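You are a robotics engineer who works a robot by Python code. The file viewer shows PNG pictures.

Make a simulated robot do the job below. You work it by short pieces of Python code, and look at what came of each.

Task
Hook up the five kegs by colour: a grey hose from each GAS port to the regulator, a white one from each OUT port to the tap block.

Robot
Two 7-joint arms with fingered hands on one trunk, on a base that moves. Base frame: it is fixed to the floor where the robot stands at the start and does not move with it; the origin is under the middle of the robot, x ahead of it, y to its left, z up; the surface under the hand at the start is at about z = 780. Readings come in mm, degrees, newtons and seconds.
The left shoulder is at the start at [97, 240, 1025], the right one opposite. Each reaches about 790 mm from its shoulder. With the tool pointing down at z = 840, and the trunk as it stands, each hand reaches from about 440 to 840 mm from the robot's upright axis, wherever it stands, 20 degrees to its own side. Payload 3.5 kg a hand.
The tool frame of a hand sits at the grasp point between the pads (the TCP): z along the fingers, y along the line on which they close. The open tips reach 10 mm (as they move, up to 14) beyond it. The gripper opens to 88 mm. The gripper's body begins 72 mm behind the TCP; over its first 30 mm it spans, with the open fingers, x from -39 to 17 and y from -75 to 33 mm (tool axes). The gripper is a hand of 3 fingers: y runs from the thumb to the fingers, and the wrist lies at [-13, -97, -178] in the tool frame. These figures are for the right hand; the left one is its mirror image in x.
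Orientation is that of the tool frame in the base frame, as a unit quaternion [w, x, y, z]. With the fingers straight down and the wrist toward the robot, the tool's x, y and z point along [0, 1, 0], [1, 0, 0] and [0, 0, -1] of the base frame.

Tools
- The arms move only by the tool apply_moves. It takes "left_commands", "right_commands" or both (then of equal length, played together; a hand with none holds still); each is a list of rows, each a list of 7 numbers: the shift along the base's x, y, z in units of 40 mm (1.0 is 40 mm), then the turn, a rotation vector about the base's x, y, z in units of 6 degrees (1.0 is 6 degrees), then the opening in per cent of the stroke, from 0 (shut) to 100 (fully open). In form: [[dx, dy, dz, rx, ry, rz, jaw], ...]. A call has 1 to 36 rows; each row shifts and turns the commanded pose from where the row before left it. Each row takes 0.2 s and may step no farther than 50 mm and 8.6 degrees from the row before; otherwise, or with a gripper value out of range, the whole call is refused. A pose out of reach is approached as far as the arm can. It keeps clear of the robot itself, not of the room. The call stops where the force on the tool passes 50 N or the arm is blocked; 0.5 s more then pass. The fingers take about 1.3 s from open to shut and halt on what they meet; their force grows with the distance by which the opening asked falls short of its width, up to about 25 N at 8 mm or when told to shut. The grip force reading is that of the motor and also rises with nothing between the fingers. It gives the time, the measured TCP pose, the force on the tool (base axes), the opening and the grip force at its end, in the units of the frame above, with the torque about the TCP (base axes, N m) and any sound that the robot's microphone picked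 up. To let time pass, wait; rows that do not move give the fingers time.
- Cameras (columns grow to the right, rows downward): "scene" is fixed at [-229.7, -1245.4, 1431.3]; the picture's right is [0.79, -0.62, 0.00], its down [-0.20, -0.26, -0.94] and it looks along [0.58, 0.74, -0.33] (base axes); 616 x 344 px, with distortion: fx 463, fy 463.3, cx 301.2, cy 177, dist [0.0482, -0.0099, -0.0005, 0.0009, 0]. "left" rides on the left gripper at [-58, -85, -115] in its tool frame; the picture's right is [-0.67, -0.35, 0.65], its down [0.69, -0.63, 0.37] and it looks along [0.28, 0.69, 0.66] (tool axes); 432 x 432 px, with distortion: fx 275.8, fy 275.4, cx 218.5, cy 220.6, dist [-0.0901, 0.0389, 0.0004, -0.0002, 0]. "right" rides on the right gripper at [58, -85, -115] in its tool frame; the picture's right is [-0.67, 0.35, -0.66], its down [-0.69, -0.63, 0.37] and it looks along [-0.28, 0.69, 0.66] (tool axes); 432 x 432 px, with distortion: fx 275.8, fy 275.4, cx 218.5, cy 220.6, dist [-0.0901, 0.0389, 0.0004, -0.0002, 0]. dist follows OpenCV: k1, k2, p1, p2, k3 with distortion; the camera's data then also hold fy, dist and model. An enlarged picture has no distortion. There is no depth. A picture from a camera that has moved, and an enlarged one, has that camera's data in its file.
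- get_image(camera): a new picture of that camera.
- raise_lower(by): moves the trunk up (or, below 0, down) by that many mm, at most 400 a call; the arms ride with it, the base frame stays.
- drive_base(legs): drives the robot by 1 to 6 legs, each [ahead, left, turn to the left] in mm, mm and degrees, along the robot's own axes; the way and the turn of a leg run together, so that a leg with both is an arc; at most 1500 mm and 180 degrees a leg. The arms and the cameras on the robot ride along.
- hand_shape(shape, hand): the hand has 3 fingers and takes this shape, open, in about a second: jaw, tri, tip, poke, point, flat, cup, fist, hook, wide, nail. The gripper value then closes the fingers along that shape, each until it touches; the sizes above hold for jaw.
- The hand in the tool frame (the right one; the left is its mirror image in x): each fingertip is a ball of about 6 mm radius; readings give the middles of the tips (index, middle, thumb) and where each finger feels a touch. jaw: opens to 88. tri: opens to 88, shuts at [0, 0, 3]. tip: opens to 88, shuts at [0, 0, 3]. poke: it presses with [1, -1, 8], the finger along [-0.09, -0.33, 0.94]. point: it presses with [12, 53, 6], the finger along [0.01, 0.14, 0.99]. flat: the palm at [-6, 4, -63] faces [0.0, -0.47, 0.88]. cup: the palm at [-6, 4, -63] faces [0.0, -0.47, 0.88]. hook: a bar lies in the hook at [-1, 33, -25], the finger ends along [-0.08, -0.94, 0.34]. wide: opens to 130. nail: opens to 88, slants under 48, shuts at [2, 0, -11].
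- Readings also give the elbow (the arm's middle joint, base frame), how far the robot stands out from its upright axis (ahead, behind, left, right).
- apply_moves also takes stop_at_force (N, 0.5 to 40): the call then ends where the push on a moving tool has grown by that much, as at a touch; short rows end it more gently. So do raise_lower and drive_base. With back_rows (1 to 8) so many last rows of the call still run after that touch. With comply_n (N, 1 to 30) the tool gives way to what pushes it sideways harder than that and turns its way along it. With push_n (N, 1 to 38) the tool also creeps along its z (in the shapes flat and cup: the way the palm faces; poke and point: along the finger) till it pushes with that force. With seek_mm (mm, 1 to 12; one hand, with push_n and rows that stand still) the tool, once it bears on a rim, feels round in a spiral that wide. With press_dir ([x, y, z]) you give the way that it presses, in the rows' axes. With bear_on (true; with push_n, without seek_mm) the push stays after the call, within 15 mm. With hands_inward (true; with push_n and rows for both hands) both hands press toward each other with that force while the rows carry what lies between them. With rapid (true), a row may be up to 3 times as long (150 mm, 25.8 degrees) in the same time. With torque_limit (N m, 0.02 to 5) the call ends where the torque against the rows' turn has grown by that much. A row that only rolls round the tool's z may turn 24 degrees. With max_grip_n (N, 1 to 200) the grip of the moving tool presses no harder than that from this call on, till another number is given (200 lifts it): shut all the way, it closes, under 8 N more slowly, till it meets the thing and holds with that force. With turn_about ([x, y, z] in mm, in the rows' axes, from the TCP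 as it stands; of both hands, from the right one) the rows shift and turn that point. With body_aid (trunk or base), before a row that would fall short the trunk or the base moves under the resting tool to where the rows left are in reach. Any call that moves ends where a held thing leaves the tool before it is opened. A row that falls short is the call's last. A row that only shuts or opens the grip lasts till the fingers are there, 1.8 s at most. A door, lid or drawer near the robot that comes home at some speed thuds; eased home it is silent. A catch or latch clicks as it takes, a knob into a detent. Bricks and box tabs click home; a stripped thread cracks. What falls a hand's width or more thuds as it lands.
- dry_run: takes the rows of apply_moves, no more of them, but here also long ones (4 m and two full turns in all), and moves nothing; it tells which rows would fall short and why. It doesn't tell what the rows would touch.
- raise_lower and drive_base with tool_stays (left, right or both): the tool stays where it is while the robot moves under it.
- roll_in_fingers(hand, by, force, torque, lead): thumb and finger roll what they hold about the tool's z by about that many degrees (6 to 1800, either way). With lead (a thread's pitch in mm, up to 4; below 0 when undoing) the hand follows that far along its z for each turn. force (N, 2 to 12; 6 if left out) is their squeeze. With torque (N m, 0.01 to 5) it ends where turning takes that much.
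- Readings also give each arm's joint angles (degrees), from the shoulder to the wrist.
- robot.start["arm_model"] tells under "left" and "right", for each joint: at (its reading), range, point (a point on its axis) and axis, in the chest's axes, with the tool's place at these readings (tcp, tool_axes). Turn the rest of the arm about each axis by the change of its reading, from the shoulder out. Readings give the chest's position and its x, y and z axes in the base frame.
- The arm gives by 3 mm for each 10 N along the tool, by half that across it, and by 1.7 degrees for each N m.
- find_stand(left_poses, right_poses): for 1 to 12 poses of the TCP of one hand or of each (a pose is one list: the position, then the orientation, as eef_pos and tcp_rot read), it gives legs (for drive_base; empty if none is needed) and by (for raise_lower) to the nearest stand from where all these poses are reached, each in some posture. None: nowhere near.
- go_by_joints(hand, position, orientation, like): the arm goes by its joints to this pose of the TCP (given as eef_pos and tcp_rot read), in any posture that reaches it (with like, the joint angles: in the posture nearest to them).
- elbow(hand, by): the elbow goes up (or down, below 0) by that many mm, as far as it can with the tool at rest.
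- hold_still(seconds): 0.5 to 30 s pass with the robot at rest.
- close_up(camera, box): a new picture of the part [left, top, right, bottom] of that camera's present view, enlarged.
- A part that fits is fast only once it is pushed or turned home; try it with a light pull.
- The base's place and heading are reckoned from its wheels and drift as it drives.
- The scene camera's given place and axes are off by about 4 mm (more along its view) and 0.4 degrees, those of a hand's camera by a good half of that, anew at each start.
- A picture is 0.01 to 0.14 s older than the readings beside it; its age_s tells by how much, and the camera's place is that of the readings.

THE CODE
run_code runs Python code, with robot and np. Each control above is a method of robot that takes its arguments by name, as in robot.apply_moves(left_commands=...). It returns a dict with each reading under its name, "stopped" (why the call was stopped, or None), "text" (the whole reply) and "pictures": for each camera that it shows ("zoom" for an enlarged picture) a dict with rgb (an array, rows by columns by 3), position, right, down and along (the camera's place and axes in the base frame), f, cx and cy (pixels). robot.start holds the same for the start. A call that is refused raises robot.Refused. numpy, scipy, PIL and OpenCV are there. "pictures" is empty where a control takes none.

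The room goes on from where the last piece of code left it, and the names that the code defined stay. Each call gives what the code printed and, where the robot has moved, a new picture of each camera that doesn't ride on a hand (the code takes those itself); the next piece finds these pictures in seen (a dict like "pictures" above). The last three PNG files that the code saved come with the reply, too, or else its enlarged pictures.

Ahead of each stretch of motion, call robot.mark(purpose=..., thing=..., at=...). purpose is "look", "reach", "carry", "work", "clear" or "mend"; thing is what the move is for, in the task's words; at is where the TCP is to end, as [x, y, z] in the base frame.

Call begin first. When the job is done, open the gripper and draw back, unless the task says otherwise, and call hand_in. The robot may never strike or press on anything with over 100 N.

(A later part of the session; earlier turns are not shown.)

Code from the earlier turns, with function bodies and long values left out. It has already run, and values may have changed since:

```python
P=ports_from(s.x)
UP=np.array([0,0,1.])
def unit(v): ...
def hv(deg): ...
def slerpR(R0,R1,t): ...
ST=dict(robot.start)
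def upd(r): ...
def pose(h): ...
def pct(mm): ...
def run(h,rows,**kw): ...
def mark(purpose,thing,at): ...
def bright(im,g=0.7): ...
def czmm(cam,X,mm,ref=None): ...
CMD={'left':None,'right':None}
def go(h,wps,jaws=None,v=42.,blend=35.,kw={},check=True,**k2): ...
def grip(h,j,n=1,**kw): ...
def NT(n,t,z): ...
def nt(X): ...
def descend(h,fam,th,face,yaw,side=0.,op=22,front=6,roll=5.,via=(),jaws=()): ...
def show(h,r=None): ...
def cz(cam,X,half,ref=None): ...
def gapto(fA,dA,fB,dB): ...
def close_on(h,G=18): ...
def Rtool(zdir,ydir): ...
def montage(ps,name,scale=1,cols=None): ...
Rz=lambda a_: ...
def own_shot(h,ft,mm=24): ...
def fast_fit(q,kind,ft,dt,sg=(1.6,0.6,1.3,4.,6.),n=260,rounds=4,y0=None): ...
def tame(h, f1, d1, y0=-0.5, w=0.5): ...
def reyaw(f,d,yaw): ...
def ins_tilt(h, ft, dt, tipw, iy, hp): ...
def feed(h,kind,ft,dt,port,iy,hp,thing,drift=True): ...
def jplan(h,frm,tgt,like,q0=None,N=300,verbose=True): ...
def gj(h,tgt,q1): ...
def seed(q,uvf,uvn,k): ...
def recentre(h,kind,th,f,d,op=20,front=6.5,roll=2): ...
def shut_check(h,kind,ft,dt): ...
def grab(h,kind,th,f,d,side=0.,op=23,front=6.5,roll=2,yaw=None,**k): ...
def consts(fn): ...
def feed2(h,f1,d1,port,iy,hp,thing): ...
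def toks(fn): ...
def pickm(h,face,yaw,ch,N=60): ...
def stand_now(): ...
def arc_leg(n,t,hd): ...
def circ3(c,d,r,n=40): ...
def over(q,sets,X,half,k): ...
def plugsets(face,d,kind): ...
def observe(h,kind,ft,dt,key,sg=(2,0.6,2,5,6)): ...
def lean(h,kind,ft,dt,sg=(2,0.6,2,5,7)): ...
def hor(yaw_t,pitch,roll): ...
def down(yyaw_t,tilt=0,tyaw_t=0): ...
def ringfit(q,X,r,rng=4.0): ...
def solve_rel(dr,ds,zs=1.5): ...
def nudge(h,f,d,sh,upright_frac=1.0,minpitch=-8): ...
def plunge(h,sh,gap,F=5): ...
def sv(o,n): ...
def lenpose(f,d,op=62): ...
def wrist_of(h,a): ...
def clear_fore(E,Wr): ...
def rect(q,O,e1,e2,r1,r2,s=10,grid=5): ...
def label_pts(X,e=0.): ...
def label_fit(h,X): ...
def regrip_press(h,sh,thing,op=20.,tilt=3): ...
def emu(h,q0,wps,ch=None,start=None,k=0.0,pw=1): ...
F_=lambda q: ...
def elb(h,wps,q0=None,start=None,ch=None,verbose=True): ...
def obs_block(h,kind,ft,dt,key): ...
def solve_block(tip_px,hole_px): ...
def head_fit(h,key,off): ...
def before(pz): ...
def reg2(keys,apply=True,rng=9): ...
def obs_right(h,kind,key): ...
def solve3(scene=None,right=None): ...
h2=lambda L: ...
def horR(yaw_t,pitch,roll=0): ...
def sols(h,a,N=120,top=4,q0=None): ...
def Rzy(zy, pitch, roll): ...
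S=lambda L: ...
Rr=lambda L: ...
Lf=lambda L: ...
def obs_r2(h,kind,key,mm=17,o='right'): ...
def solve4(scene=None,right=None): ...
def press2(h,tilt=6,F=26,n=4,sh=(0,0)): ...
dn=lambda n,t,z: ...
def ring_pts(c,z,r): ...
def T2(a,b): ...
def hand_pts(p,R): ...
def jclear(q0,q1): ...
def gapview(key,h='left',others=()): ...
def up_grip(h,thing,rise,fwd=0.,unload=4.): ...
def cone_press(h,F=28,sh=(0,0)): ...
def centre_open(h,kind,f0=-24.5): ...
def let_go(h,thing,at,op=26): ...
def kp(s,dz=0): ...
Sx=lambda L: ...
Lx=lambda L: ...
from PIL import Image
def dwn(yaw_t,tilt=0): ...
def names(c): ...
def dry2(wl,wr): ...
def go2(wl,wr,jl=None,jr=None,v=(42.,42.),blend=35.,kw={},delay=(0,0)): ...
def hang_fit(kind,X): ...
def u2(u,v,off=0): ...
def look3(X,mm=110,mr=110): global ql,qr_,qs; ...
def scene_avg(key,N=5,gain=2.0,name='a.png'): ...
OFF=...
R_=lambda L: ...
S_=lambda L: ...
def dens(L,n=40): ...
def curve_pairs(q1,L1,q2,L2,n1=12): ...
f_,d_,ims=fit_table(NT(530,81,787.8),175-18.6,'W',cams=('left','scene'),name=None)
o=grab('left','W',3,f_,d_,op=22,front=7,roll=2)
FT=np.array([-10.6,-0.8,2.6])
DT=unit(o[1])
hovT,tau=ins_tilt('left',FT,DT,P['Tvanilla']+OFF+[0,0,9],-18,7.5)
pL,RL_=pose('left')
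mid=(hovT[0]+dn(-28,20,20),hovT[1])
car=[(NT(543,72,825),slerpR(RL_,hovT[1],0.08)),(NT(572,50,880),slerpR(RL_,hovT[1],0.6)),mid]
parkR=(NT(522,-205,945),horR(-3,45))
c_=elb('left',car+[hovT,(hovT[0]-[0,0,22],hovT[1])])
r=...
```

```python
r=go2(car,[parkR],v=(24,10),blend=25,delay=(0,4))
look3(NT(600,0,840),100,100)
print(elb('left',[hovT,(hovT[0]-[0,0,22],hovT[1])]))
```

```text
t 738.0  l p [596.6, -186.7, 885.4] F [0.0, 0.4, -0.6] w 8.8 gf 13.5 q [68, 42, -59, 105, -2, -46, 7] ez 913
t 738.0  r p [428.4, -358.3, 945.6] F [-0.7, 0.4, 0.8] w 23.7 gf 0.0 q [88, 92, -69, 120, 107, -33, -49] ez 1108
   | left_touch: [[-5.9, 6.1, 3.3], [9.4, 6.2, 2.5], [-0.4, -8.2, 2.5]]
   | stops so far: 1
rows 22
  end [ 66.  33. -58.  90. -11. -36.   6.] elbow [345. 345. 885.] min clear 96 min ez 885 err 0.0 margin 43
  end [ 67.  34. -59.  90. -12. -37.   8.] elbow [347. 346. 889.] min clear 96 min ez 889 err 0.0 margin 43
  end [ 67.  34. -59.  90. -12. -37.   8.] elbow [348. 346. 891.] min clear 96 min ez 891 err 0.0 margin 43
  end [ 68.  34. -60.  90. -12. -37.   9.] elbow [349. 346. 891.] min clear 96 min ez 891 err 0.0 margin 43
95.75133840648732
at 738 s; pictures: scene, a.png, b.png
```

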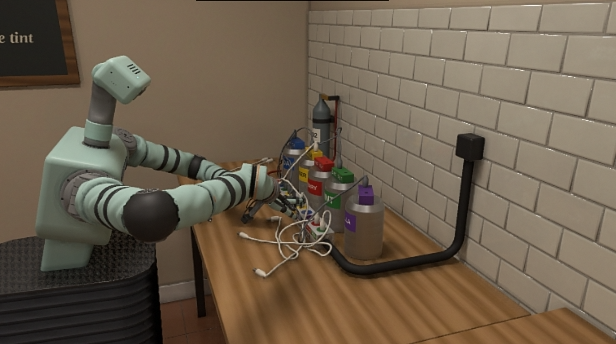

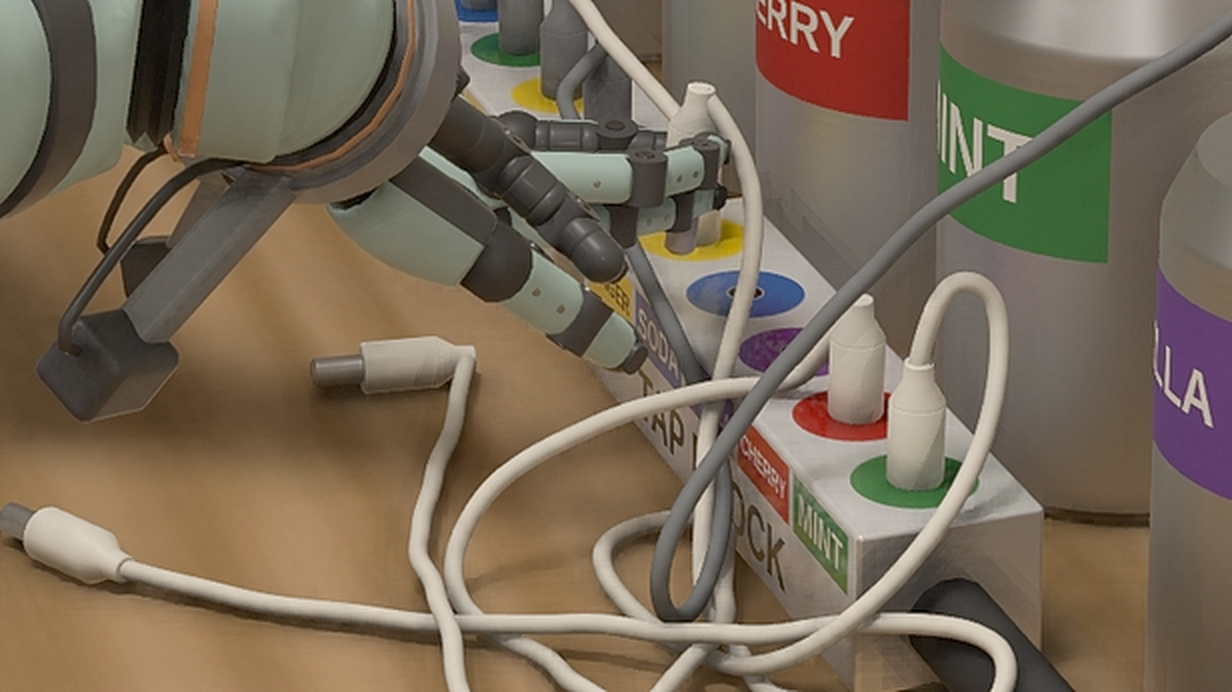

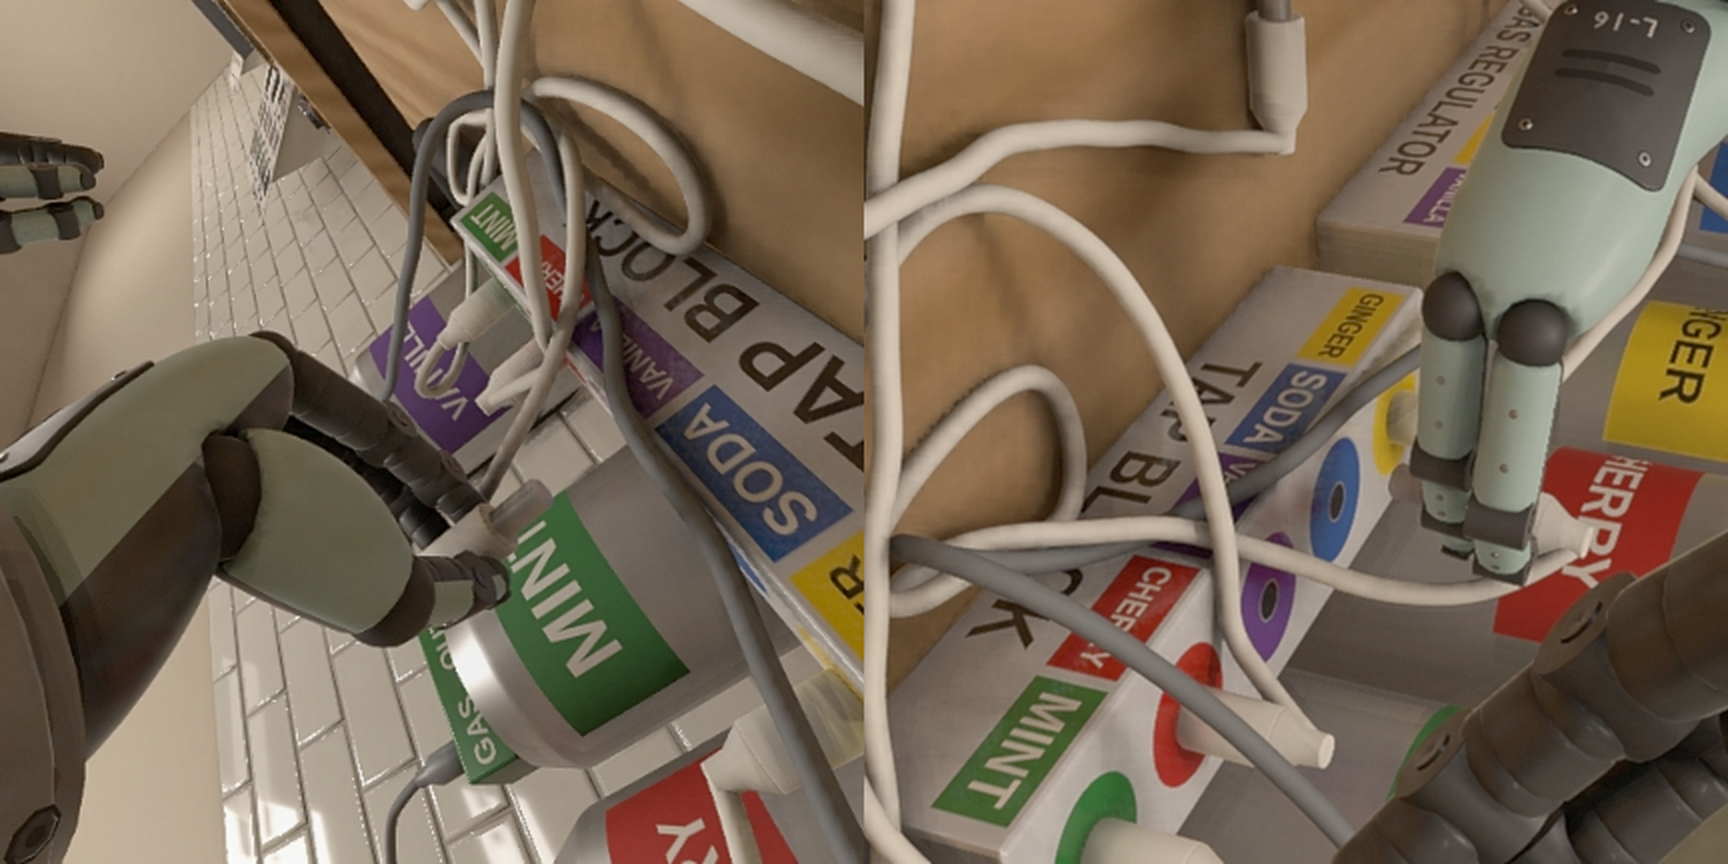

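```python
q_=own_shot('left',FT); o=fast_fit(q_,'W',FT,DT,sg=(1.5,0.6,1.3,4.0,4.0)); FT=tame('left',o[0],o[1],y0=-1.0); DT=o[1]; print(FT.round(1),DT.round(3))
hovT,tau=ins_tilt('left',FT,DT,P['Tvanilla']+OFF+[0,0,9],-18,6); print(tau)
r=go('left',[(hovT[0]+dn(-6,5,8),hovT[1]),hovT],v=10,blend=10,kw=dict(stop_at_force=3))
f2,d1=obs_block('left','W',FT,DT,'Tvanilla')
obs_r2('left','W','Tvanilla')
look_=czmm('scene',NT(640,0,850),50); Image.fromarray(bright(look_['rgb'])).resize((1232,692),Image.LANCZOS).save('c.png')
```

```text
inhand [-10.2  -1.1   3.5] yaw -3.7 pitch 0.7 z0 3.4 y0 -0.5 sc 0.194 [0.62]
[-10.3  -1.4   3.2] [-1.  -0.1  0. ]
5.257270067951604
t 740.1  l p [616.0, -215.4, 866.4] F [0.7, 0.9, 0.2] w 8.8 gf 13.8 q [68, 35, -58, 94, -11, -39, 8] ez 896
   | left_touch: [[-4.7, 5.5, 2.9], [9.0, 5.0, 3.0], [0.0, -9.4, 2.2]]
   | stops so far: 1
   err [-0.8 -0.9  1.7] ang 0.33 rows 6
inhand [-11.3  -2.3   2.2] yaw -2.8 pitch -0.8 z0 2.4 y0 -1.7 sc 0.204 [0.62]
dir [-0.114, 0.025, -0.993]
label: lateral 0.0 dz -0.6 sc 19.6 dir [0.78, 0.62, 0.0]
tip-port model [-1.2 -0.6 10.1] pitch 5.8
scene: tip px [359. 334.] hole px [365. 479.]
right: tip px [497. 407.] hole px [271. 356.]
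at 740 s; pictures: scene, a.png, b.png, c.png
```

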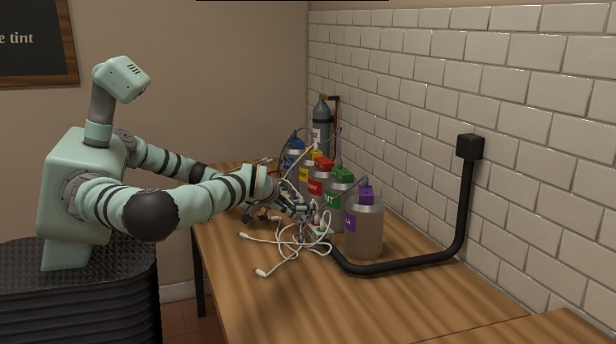

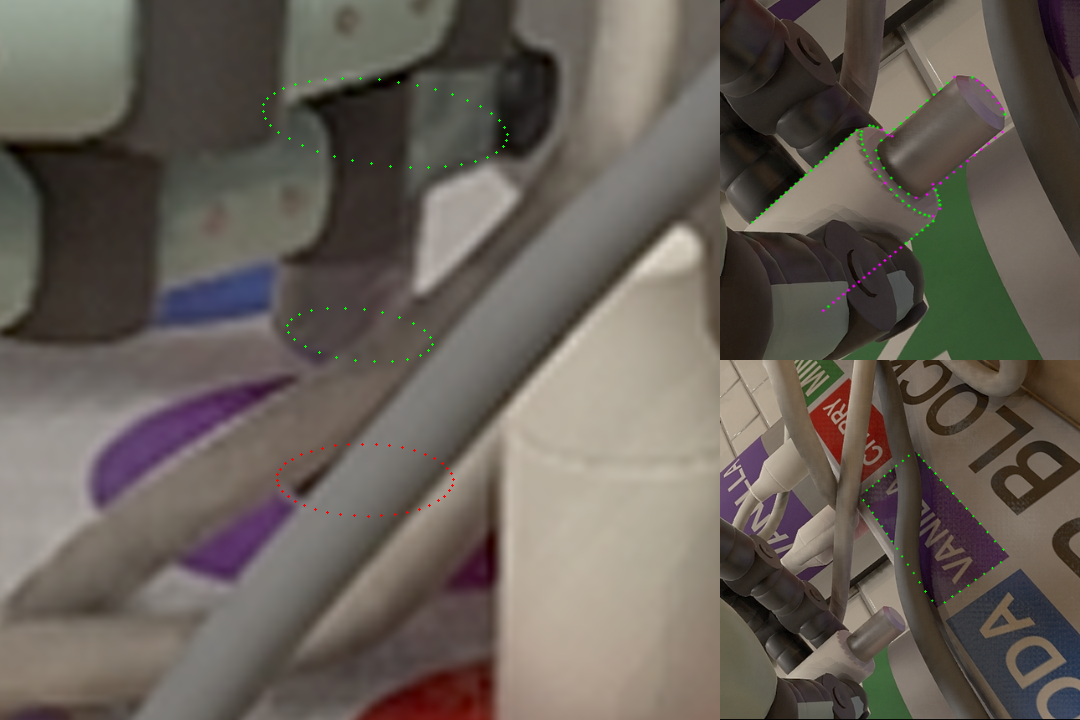

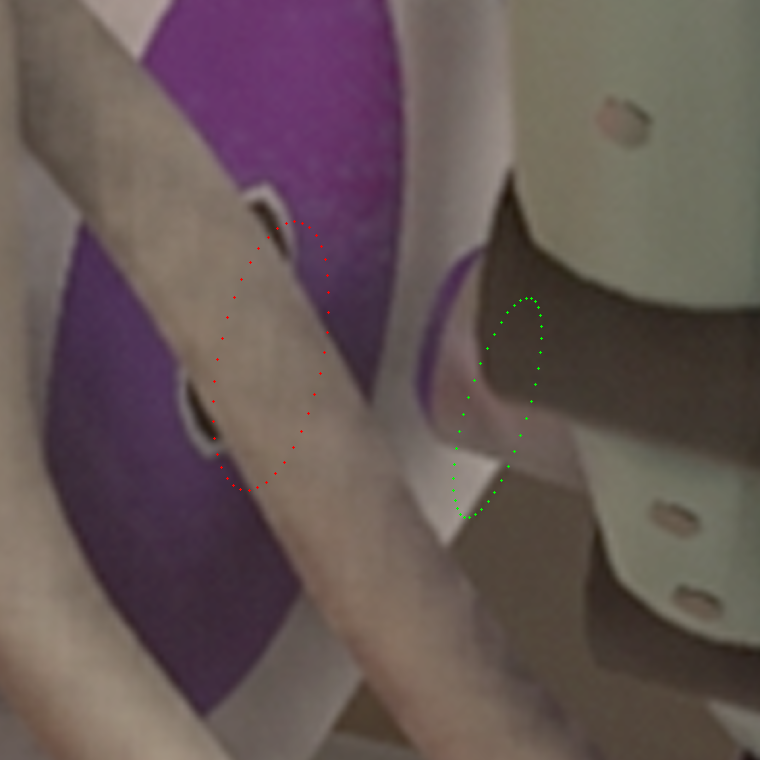

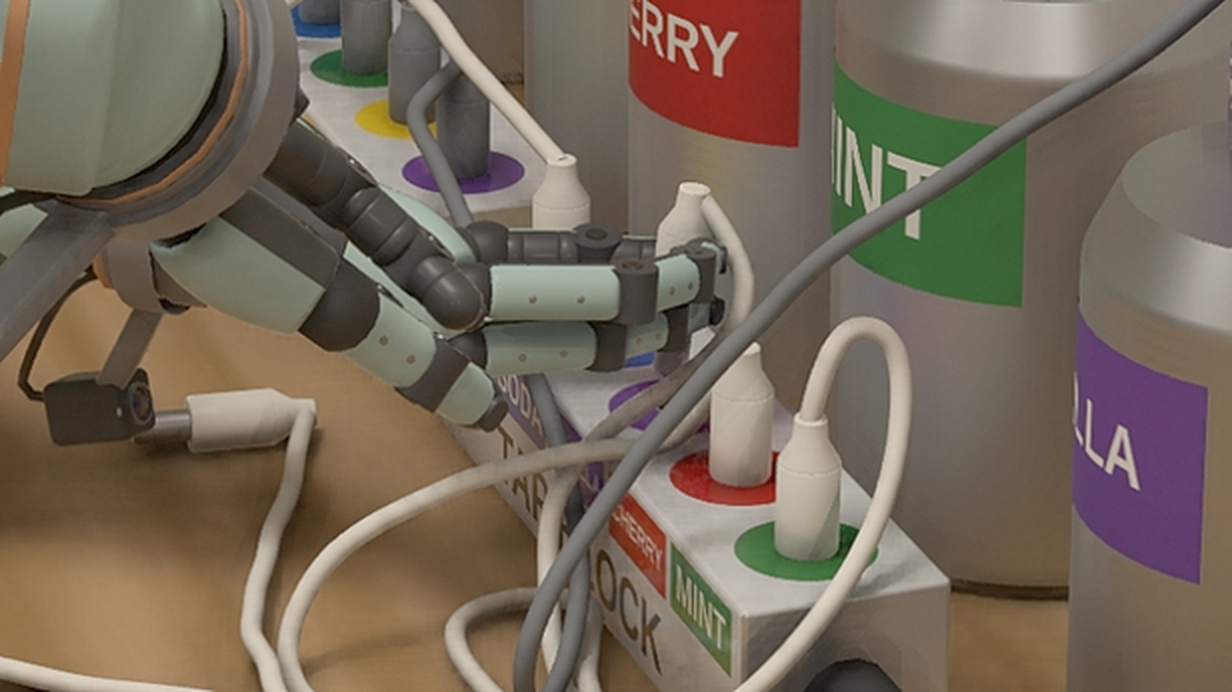

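```python
x,e=solve4(scene=((342,338),(364,479)),right=((474,330),(237,320)))
r=nudge('left',f2,d1,[-e[0],-e[1],-(e[2]-6.5)],minpitch=2.8); OFF=OFF-x
FT,DT=f2,d1
f2,d1=obs_block('left','W',FT,DT,'Tvanilla')
obs_r2('left','W','Tvanilla')
```

```text
resid [-0.9  1.   0.1] fit err [-0.  -0.5 -0.3 -0.6 -0.2  0.4] tip-hole [-2.1  0.4 10.1]
t 740.7  l p [616.3, -214.5, 863.2] F [0.2, 1.0, 0.7] w 8.8 gf 13.9 q [66, 34, -57, 92, -18, -37, 9] ez 886
   | left_touch: [[-5.6, 5.8, 2.9], [9.5, 6.4, 3.0], [-0.3, -9.2, 2.0]]
   | stops so far: 1
inhand [-12.4  -1.4   2.6] yaw -2.7 pitch -0.7 z0 2.8 y0 -0.8 sc 0.180 [0.61]
dir [-0.056, 0.017, -0.998]
label: lateral 0.0 dz -0.4 sc 14.5 dir [0.79, 0.61, 0.0]
tip-port model [-0.7  0.7  5.7] pitch 2.7
scene: tip px [351. 387.] hole px [365. 479.]
right: tip px [417. 365.] hole px [271. 356.]
at 741 s; pictures: scene, a.png, b.png
```

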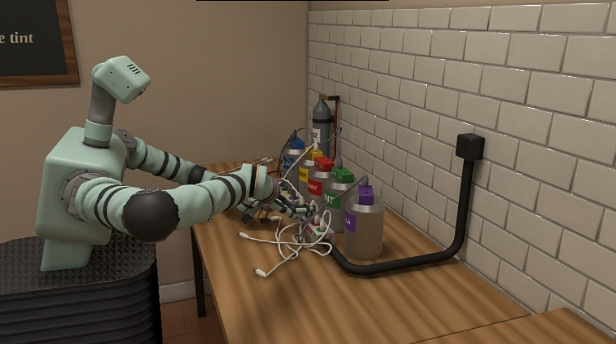

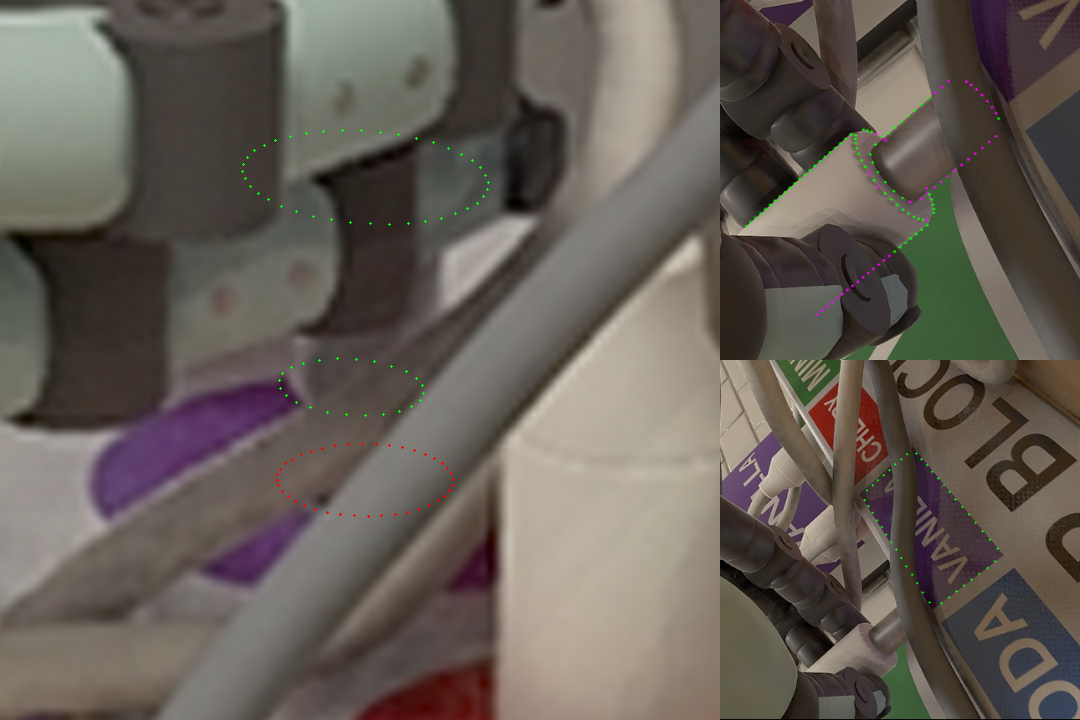

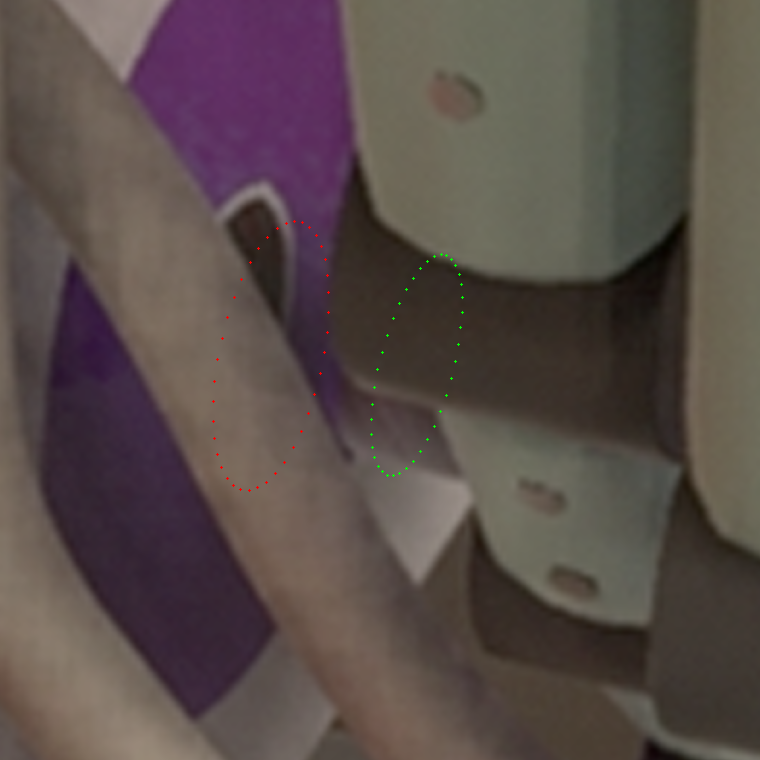

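```python
x,e=solve4(scene=((365,387),(364,479)),right=((390,345),(237,320)))
if np.hypot(*e[:2])<2:
    robot.mark(purpose='work',thing='white plug into the VANILLA port of the tap block',at=[float(v) for v in pose('left')[0]-[0,0,18]])
    d_=plunge('left',-e[:2],e[2]); OFF=OFF-x
    print(ST['left_ft_torque'])
    gapview('Tvanilla',others=('right',))
```

```text
resid [ 0.5 -0.7  0.3] fit err [ 0.  -0.1 -0.2 -0.3 -0.2  0.2] tip-hole [-0.1  0.1  6. ]
t 742.3 stopped in row 5 (left hand): the force on the tool changed by as much as was asked; the commanded pose now lies on the row's line, as far along as the tool got l p [617.8, -214.2, 852.1] F [-0.8, -0.3, 1.3] w 8.8 gf 14.0 q [65, 33, -57, 91, -20, -36, 9] ez 878
   | left_touch: [[-4.9, 6.3, 3.0], [8.9, 5.7, 3.5], [0.9, -9.1, 2.2]]
   | stops so far: 1
depth 5.1
[0.04, 0.03, 0.0]
at 742 s; pictures: scene, a.png
```

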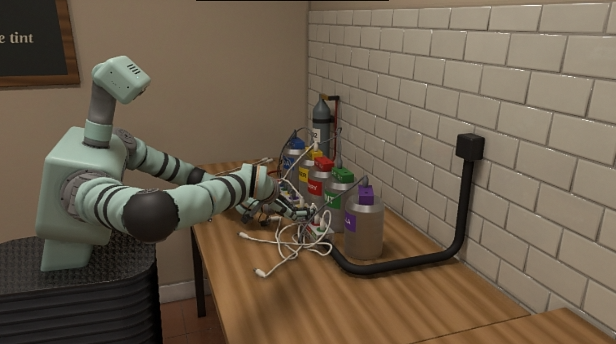

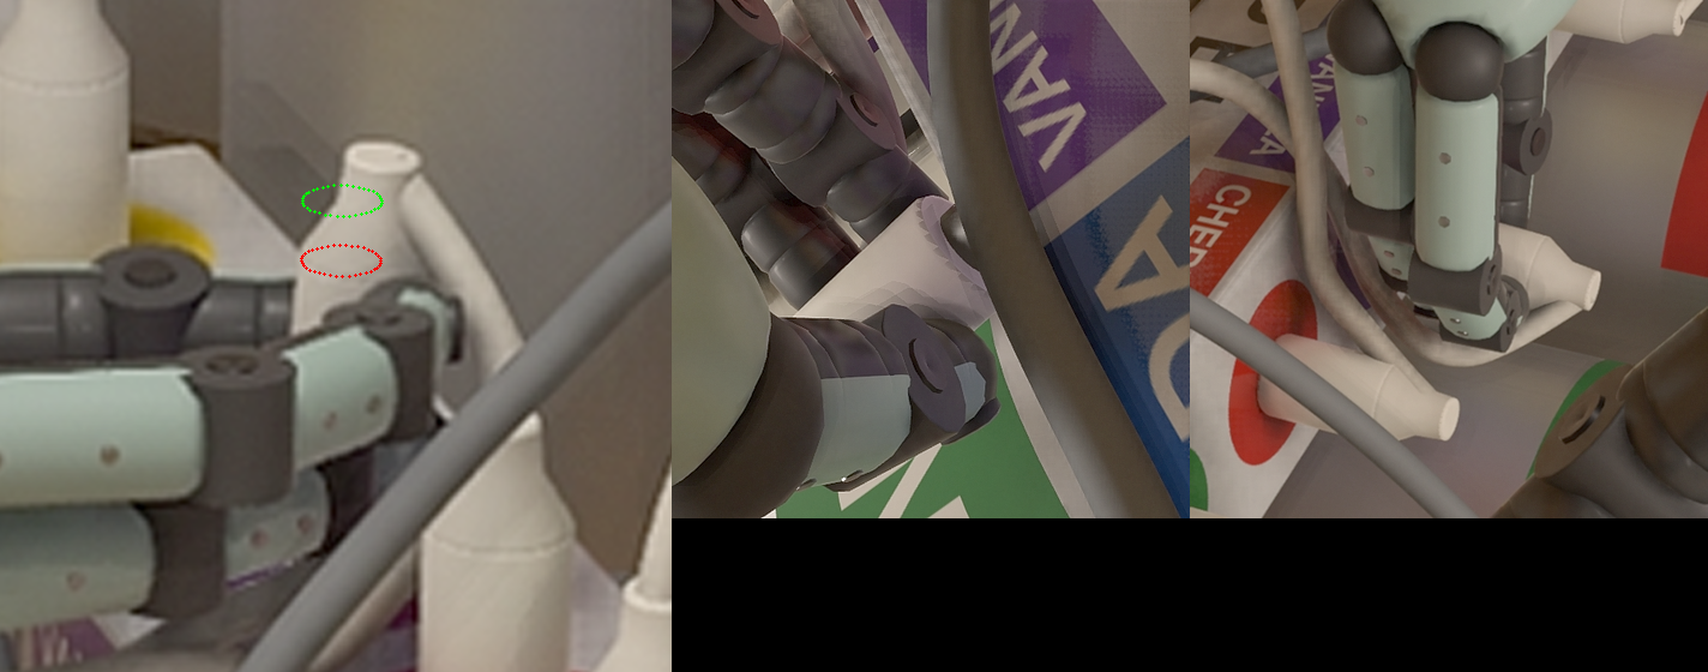

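```python
z_a=pose('left')[0][2]; b_=-hv(-18)*2.2
s_=press2('left',tilt=3.5,F=15,n=4,sh=(b_[0],b_[1]))
print(s_,'went',z_a-pose('left')[0][2],ST['left_ft_torque'])
gapview('Tvanilla',others=('right',))
```

```text
t 744.0  l p [615.6, -213.8, 845.2] F [1.6, -2.0, 13.8] w 4.3 gf 25.2 q [66, 33, -58, 91, -15, -37, 8] ez 885
   | left_touch: [[-4.4, 5.0, 3.8], [11.1, 5.7, 3.2], [3.8, -8.7, 3.1]]
   | stops so far: 1
False went 6.899999999999977 [0.12, 0.16, 0.05]
at 744 s; pictures: scene, a.png
```

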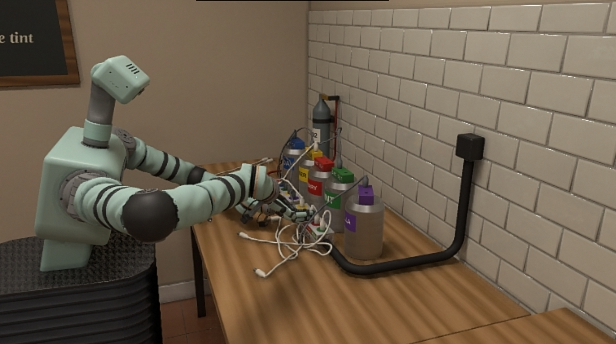

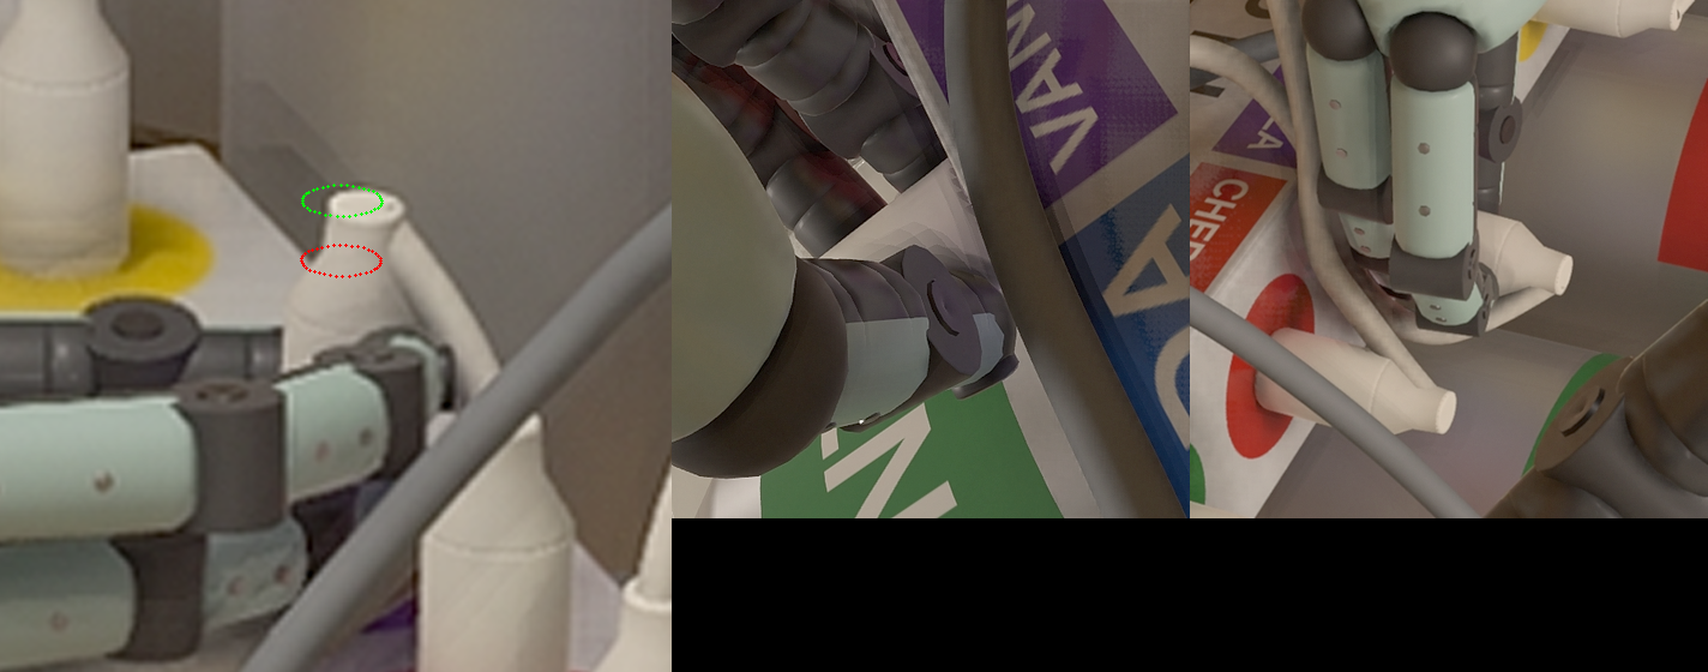

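```python
th_='white plug in the VANILLA port of the tap block'
def up_grip2(h,thing,rise,tilt=0.0,fwd=0.0,unload=4.0,side=0.0):
    p,R=pose(h); b=unit(np.r_[R[:2,2],0])*fwd+unit(np.r_[R[:2,1],0])*side; ax=unit(np.cross(UP,R[:,2]))*tilt/3/6
    mark('work',thing,p+[0,0,rise])
    run(h,[[0,0,unload/2/40,0,0,0,pct(19)],[0,0,unload/2/40,0,0,0,pct(21)]]+[[b[0]/120,b[1]/120,rise/120,*ax.tolist(),pct(21)]]*3); CMD[h]=None
    print('rose',(pose(h)[0]-p).round(1),'pitch %.1f'%np.degrees(np.arcsin(-pose(h)[1][2,2])))
up_grip2('left',th_,18,tilt=2.5,fwd=0.0)
gapview('Tvanilla',others=('right',))
```

```text
t 745.5  l p [614.2, -214.2, 863.2] F [-1.2, 0.4, -2.0] w 25.0 gf 0.0 q [69, 36, -59, 94, -5, -40, 7] ez 900
   | stops so far: 1
rose [-1.4 -0.4 18. ] pitch 8.9
at 746 s; pictures: scene, a.png
```

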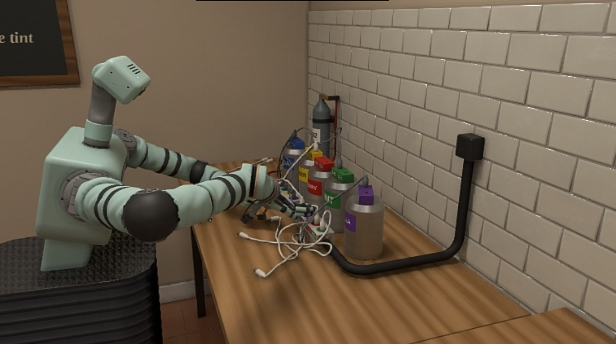

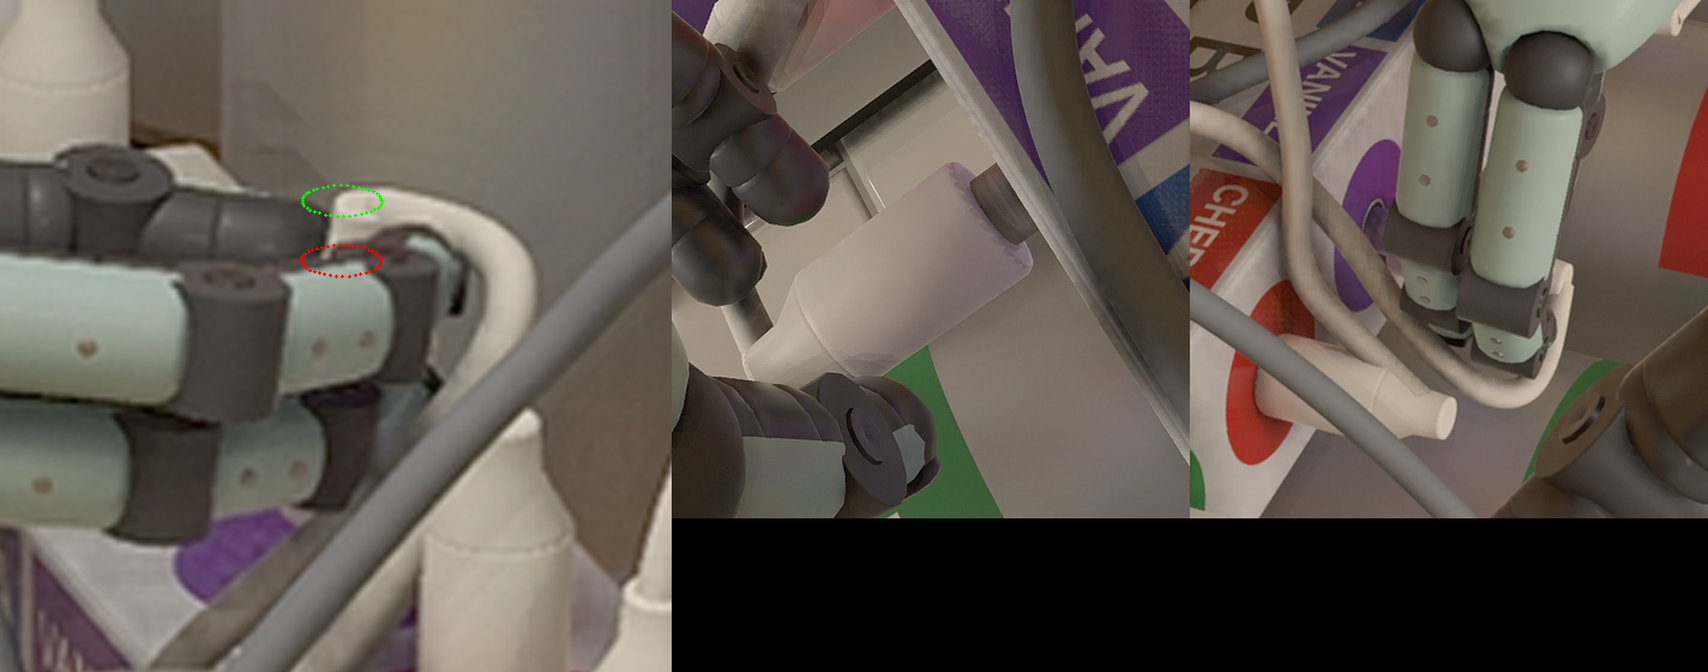

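```python
b_=hv(-18)*3.2/40
run('left',[[b_[0],b_[1],-0.01,0,0,0,pct(18)]]); CMD['left']=None
print(ST['left_fingertips'])
gapview('Tvanilla',others=('right',))
```

```text
t 746.3  l p [616.9, -214.6, 863.3] F [-1.6, 2.3, -1.5] w 19.7 gf 0.1 q [70, 36, -59, 93, -5, -39, 7] ez 903
   | left_touch: [-, -, [-0.3, -9.2, 2.3]]
   | stops so far: 1
[[-5.2, 12.0, 1.6], [9.5, 13.7, 1.6], [0.4, -13.8, 1.5]]
at 746 s; pictures: scene, a.png
```

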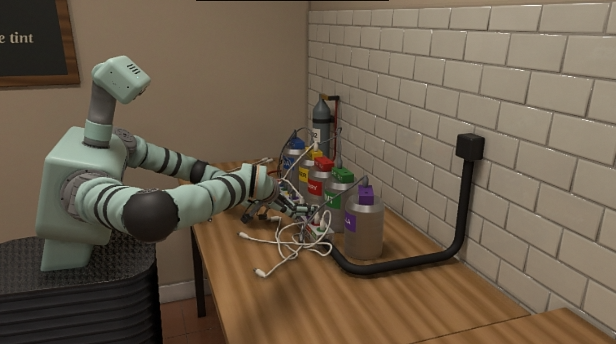

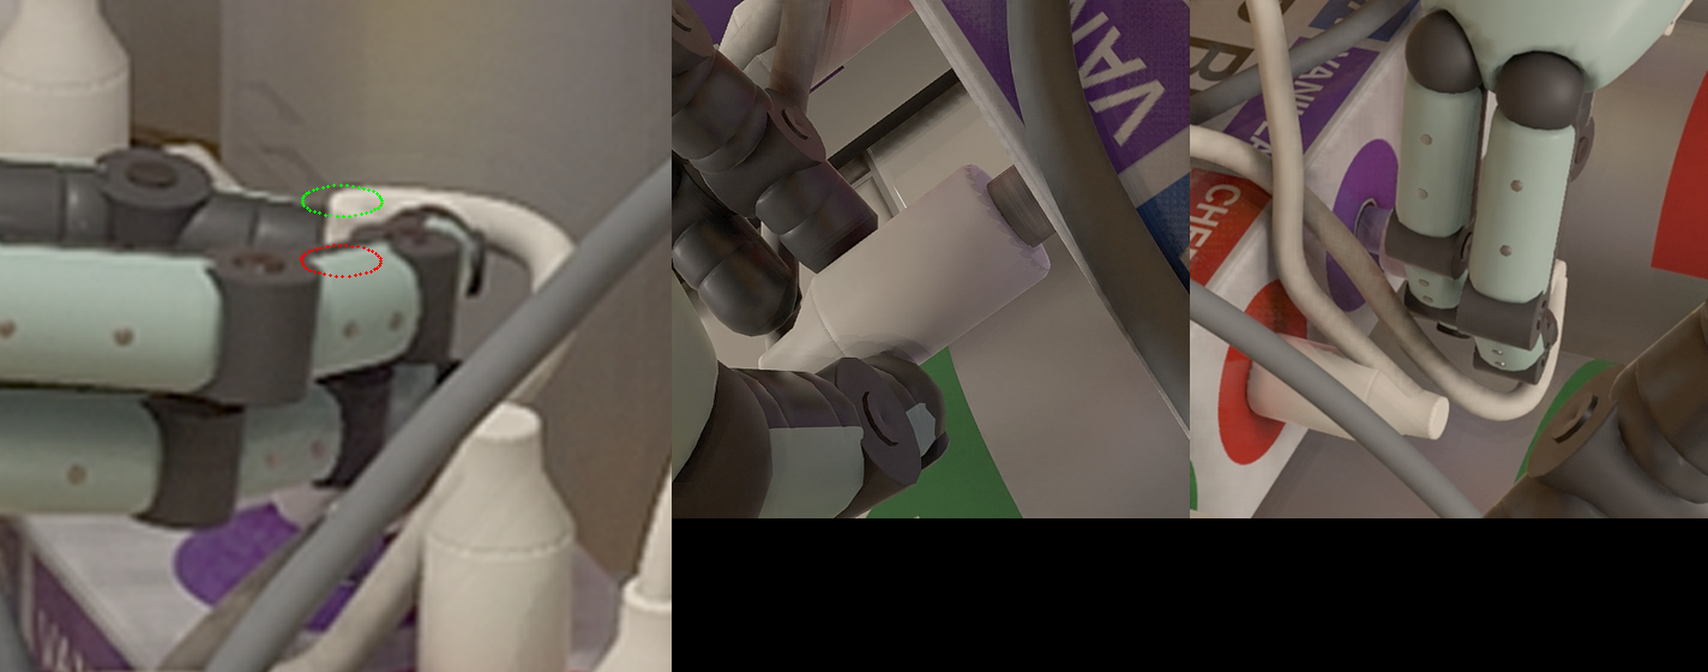

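```python
def cone_press2(h,F=29,sh=(0,0),n=5):
    run(h,[[sh[0]/80,sh[1]/80,0,0,0,0,0]],max_grip_n=25)
    if ST[h+'_grip_force']<15: run(h,[[0,0,0,0,0,0,0]],max_grip_n=25)
    rows=[[sh[0]/240,sh[1]/240,-0.0375,0,0,0,0]]*3+[[0,0,0,0,0,0,0]]*n
    r=run(h,rows,push_n=F,press_dir=[0,0,-1],max_grip_n=25); CMD[h]=None
    return 'snap' in r['text']
s_=cone_press2('left',F=29,sh=(0.3,1.6)); print(s_,ST['left_ft_torque'])
gapview('Tvanilla',others=('right',))
```

```text
t 748.1  l p [617.7, -215.8, 864.2] F [-1.4, -0.4, 3.2] w 7.0 gf 24.4 q [70, 36, -59, 93, -5, -39, 7] ez 904
   | left_touch: [[-8.6, 4.8, 1.9], [3.4, 3.9, 1.6], [-1.1, -9.0, 1.5]]
   | stops so far: 1
t 749.8  l p [618.1, -214.9, 852.2] F [2.0, -2.7, 26.6] w 5.7 gf 24.9 q [68, 34, -58, 91, -10, -37, 7] ez 893
   | left_touch: [[-6.4, 5.3, 2.2], [3.7, 4.8, 3.6], [3.6, -7.9, 2.4]]
   | heard: snap
   | stops so far: 1
True [-0.18, 0.06, -0.01]
at 750 s; pictures: scene, a.png
```

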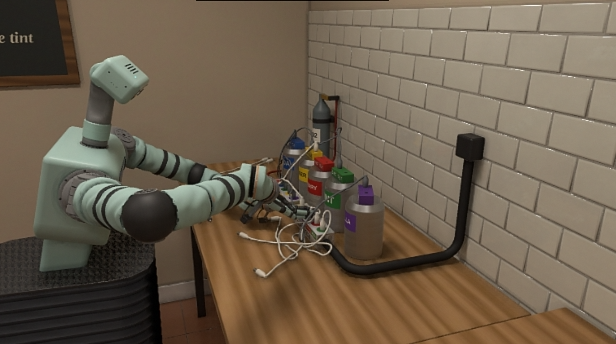

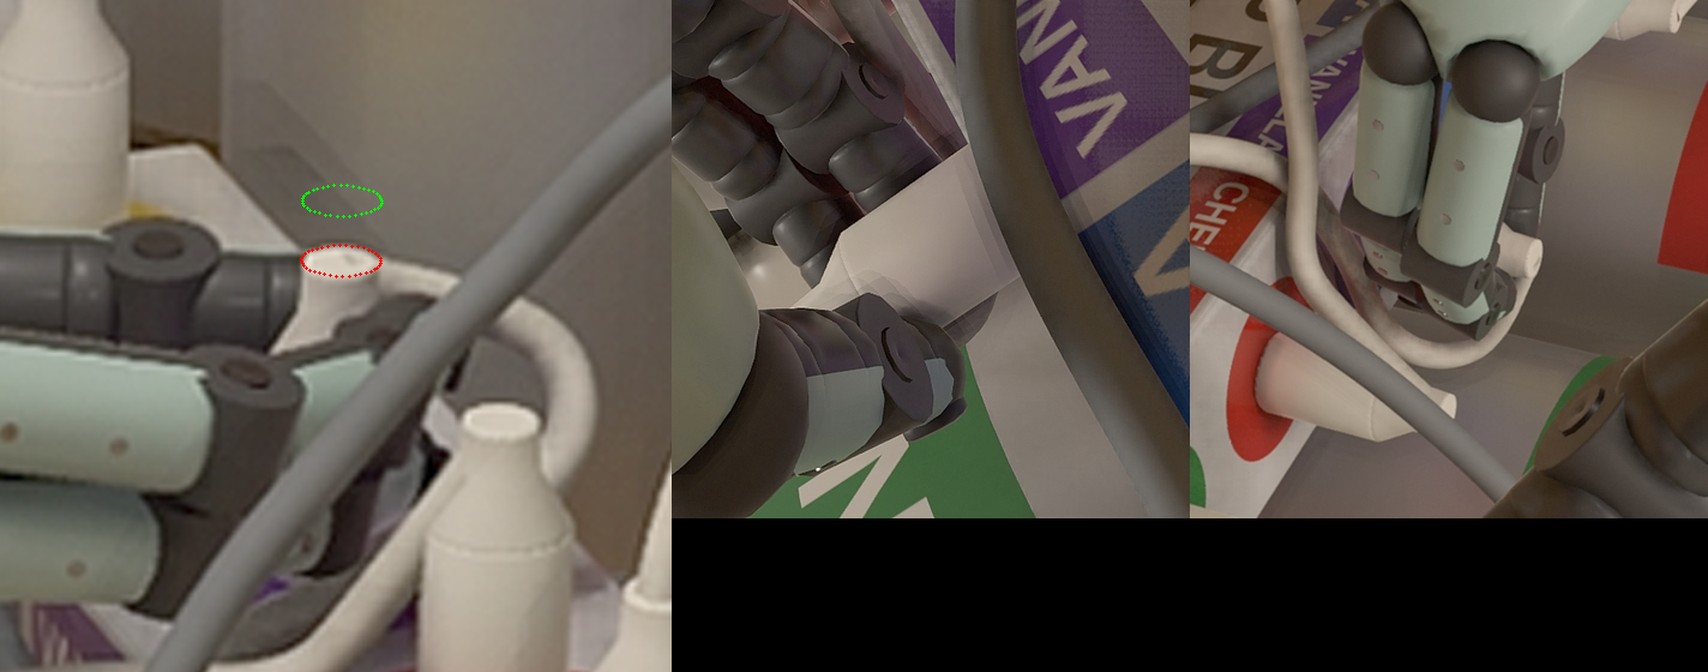

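```python
pL,RL_=pose('left')
restL=(NT(545,90,915),hor(-2,35,0))
let_go('left',th_,restL[0],op=25)
pL,RL_=pose('left')
wl=[(pL-RL_[:,2]*40+[0,0,14],slerpR(RL_,restL[1],0.12)),restL]
print(elb('left',wl,verbose=False))
r=go('left',wl,jaws=[pct(25),pct(24)],v=30,blend=25)
look3(NT(580,-20,830),130,130)
q1=czmm('scene',NT(600,700,790),200); q2=czmm('right',NT(620,720,790),220)
Image.fromarray(np.hstack([np.array(Image.fromarray(bright(q1['rgb'])).resize((1232,692),Image.LANCZOS)),np.array(Image.fromarray(bright(q2['rgb'])).resize((692,692),Image.LANCZOS))])).save('c.png')
```

```text
t 751.1  l p [618.5, -212.0, 856.8] F [-0.3, 0.0, 0.0] w 27.7 gf 0.0 q [68, 35, -58, 93, -7, -38, 6] ez 897
   | stops so far: 1
123.07735590687116
t 753.2  l p [543.9, -91.3, 916.1] F [0.5, 1.1, -0.5] w 24.9 gf 0.1 q [81, 66, -61, 126, 52, -52, 3] ez 1028
   | stops so far: 1
   err [-1.3 -2.8  1.1] ang 0.20 rows 8
at 753 s; pictures: scene, a.png, b.png, c.png
```

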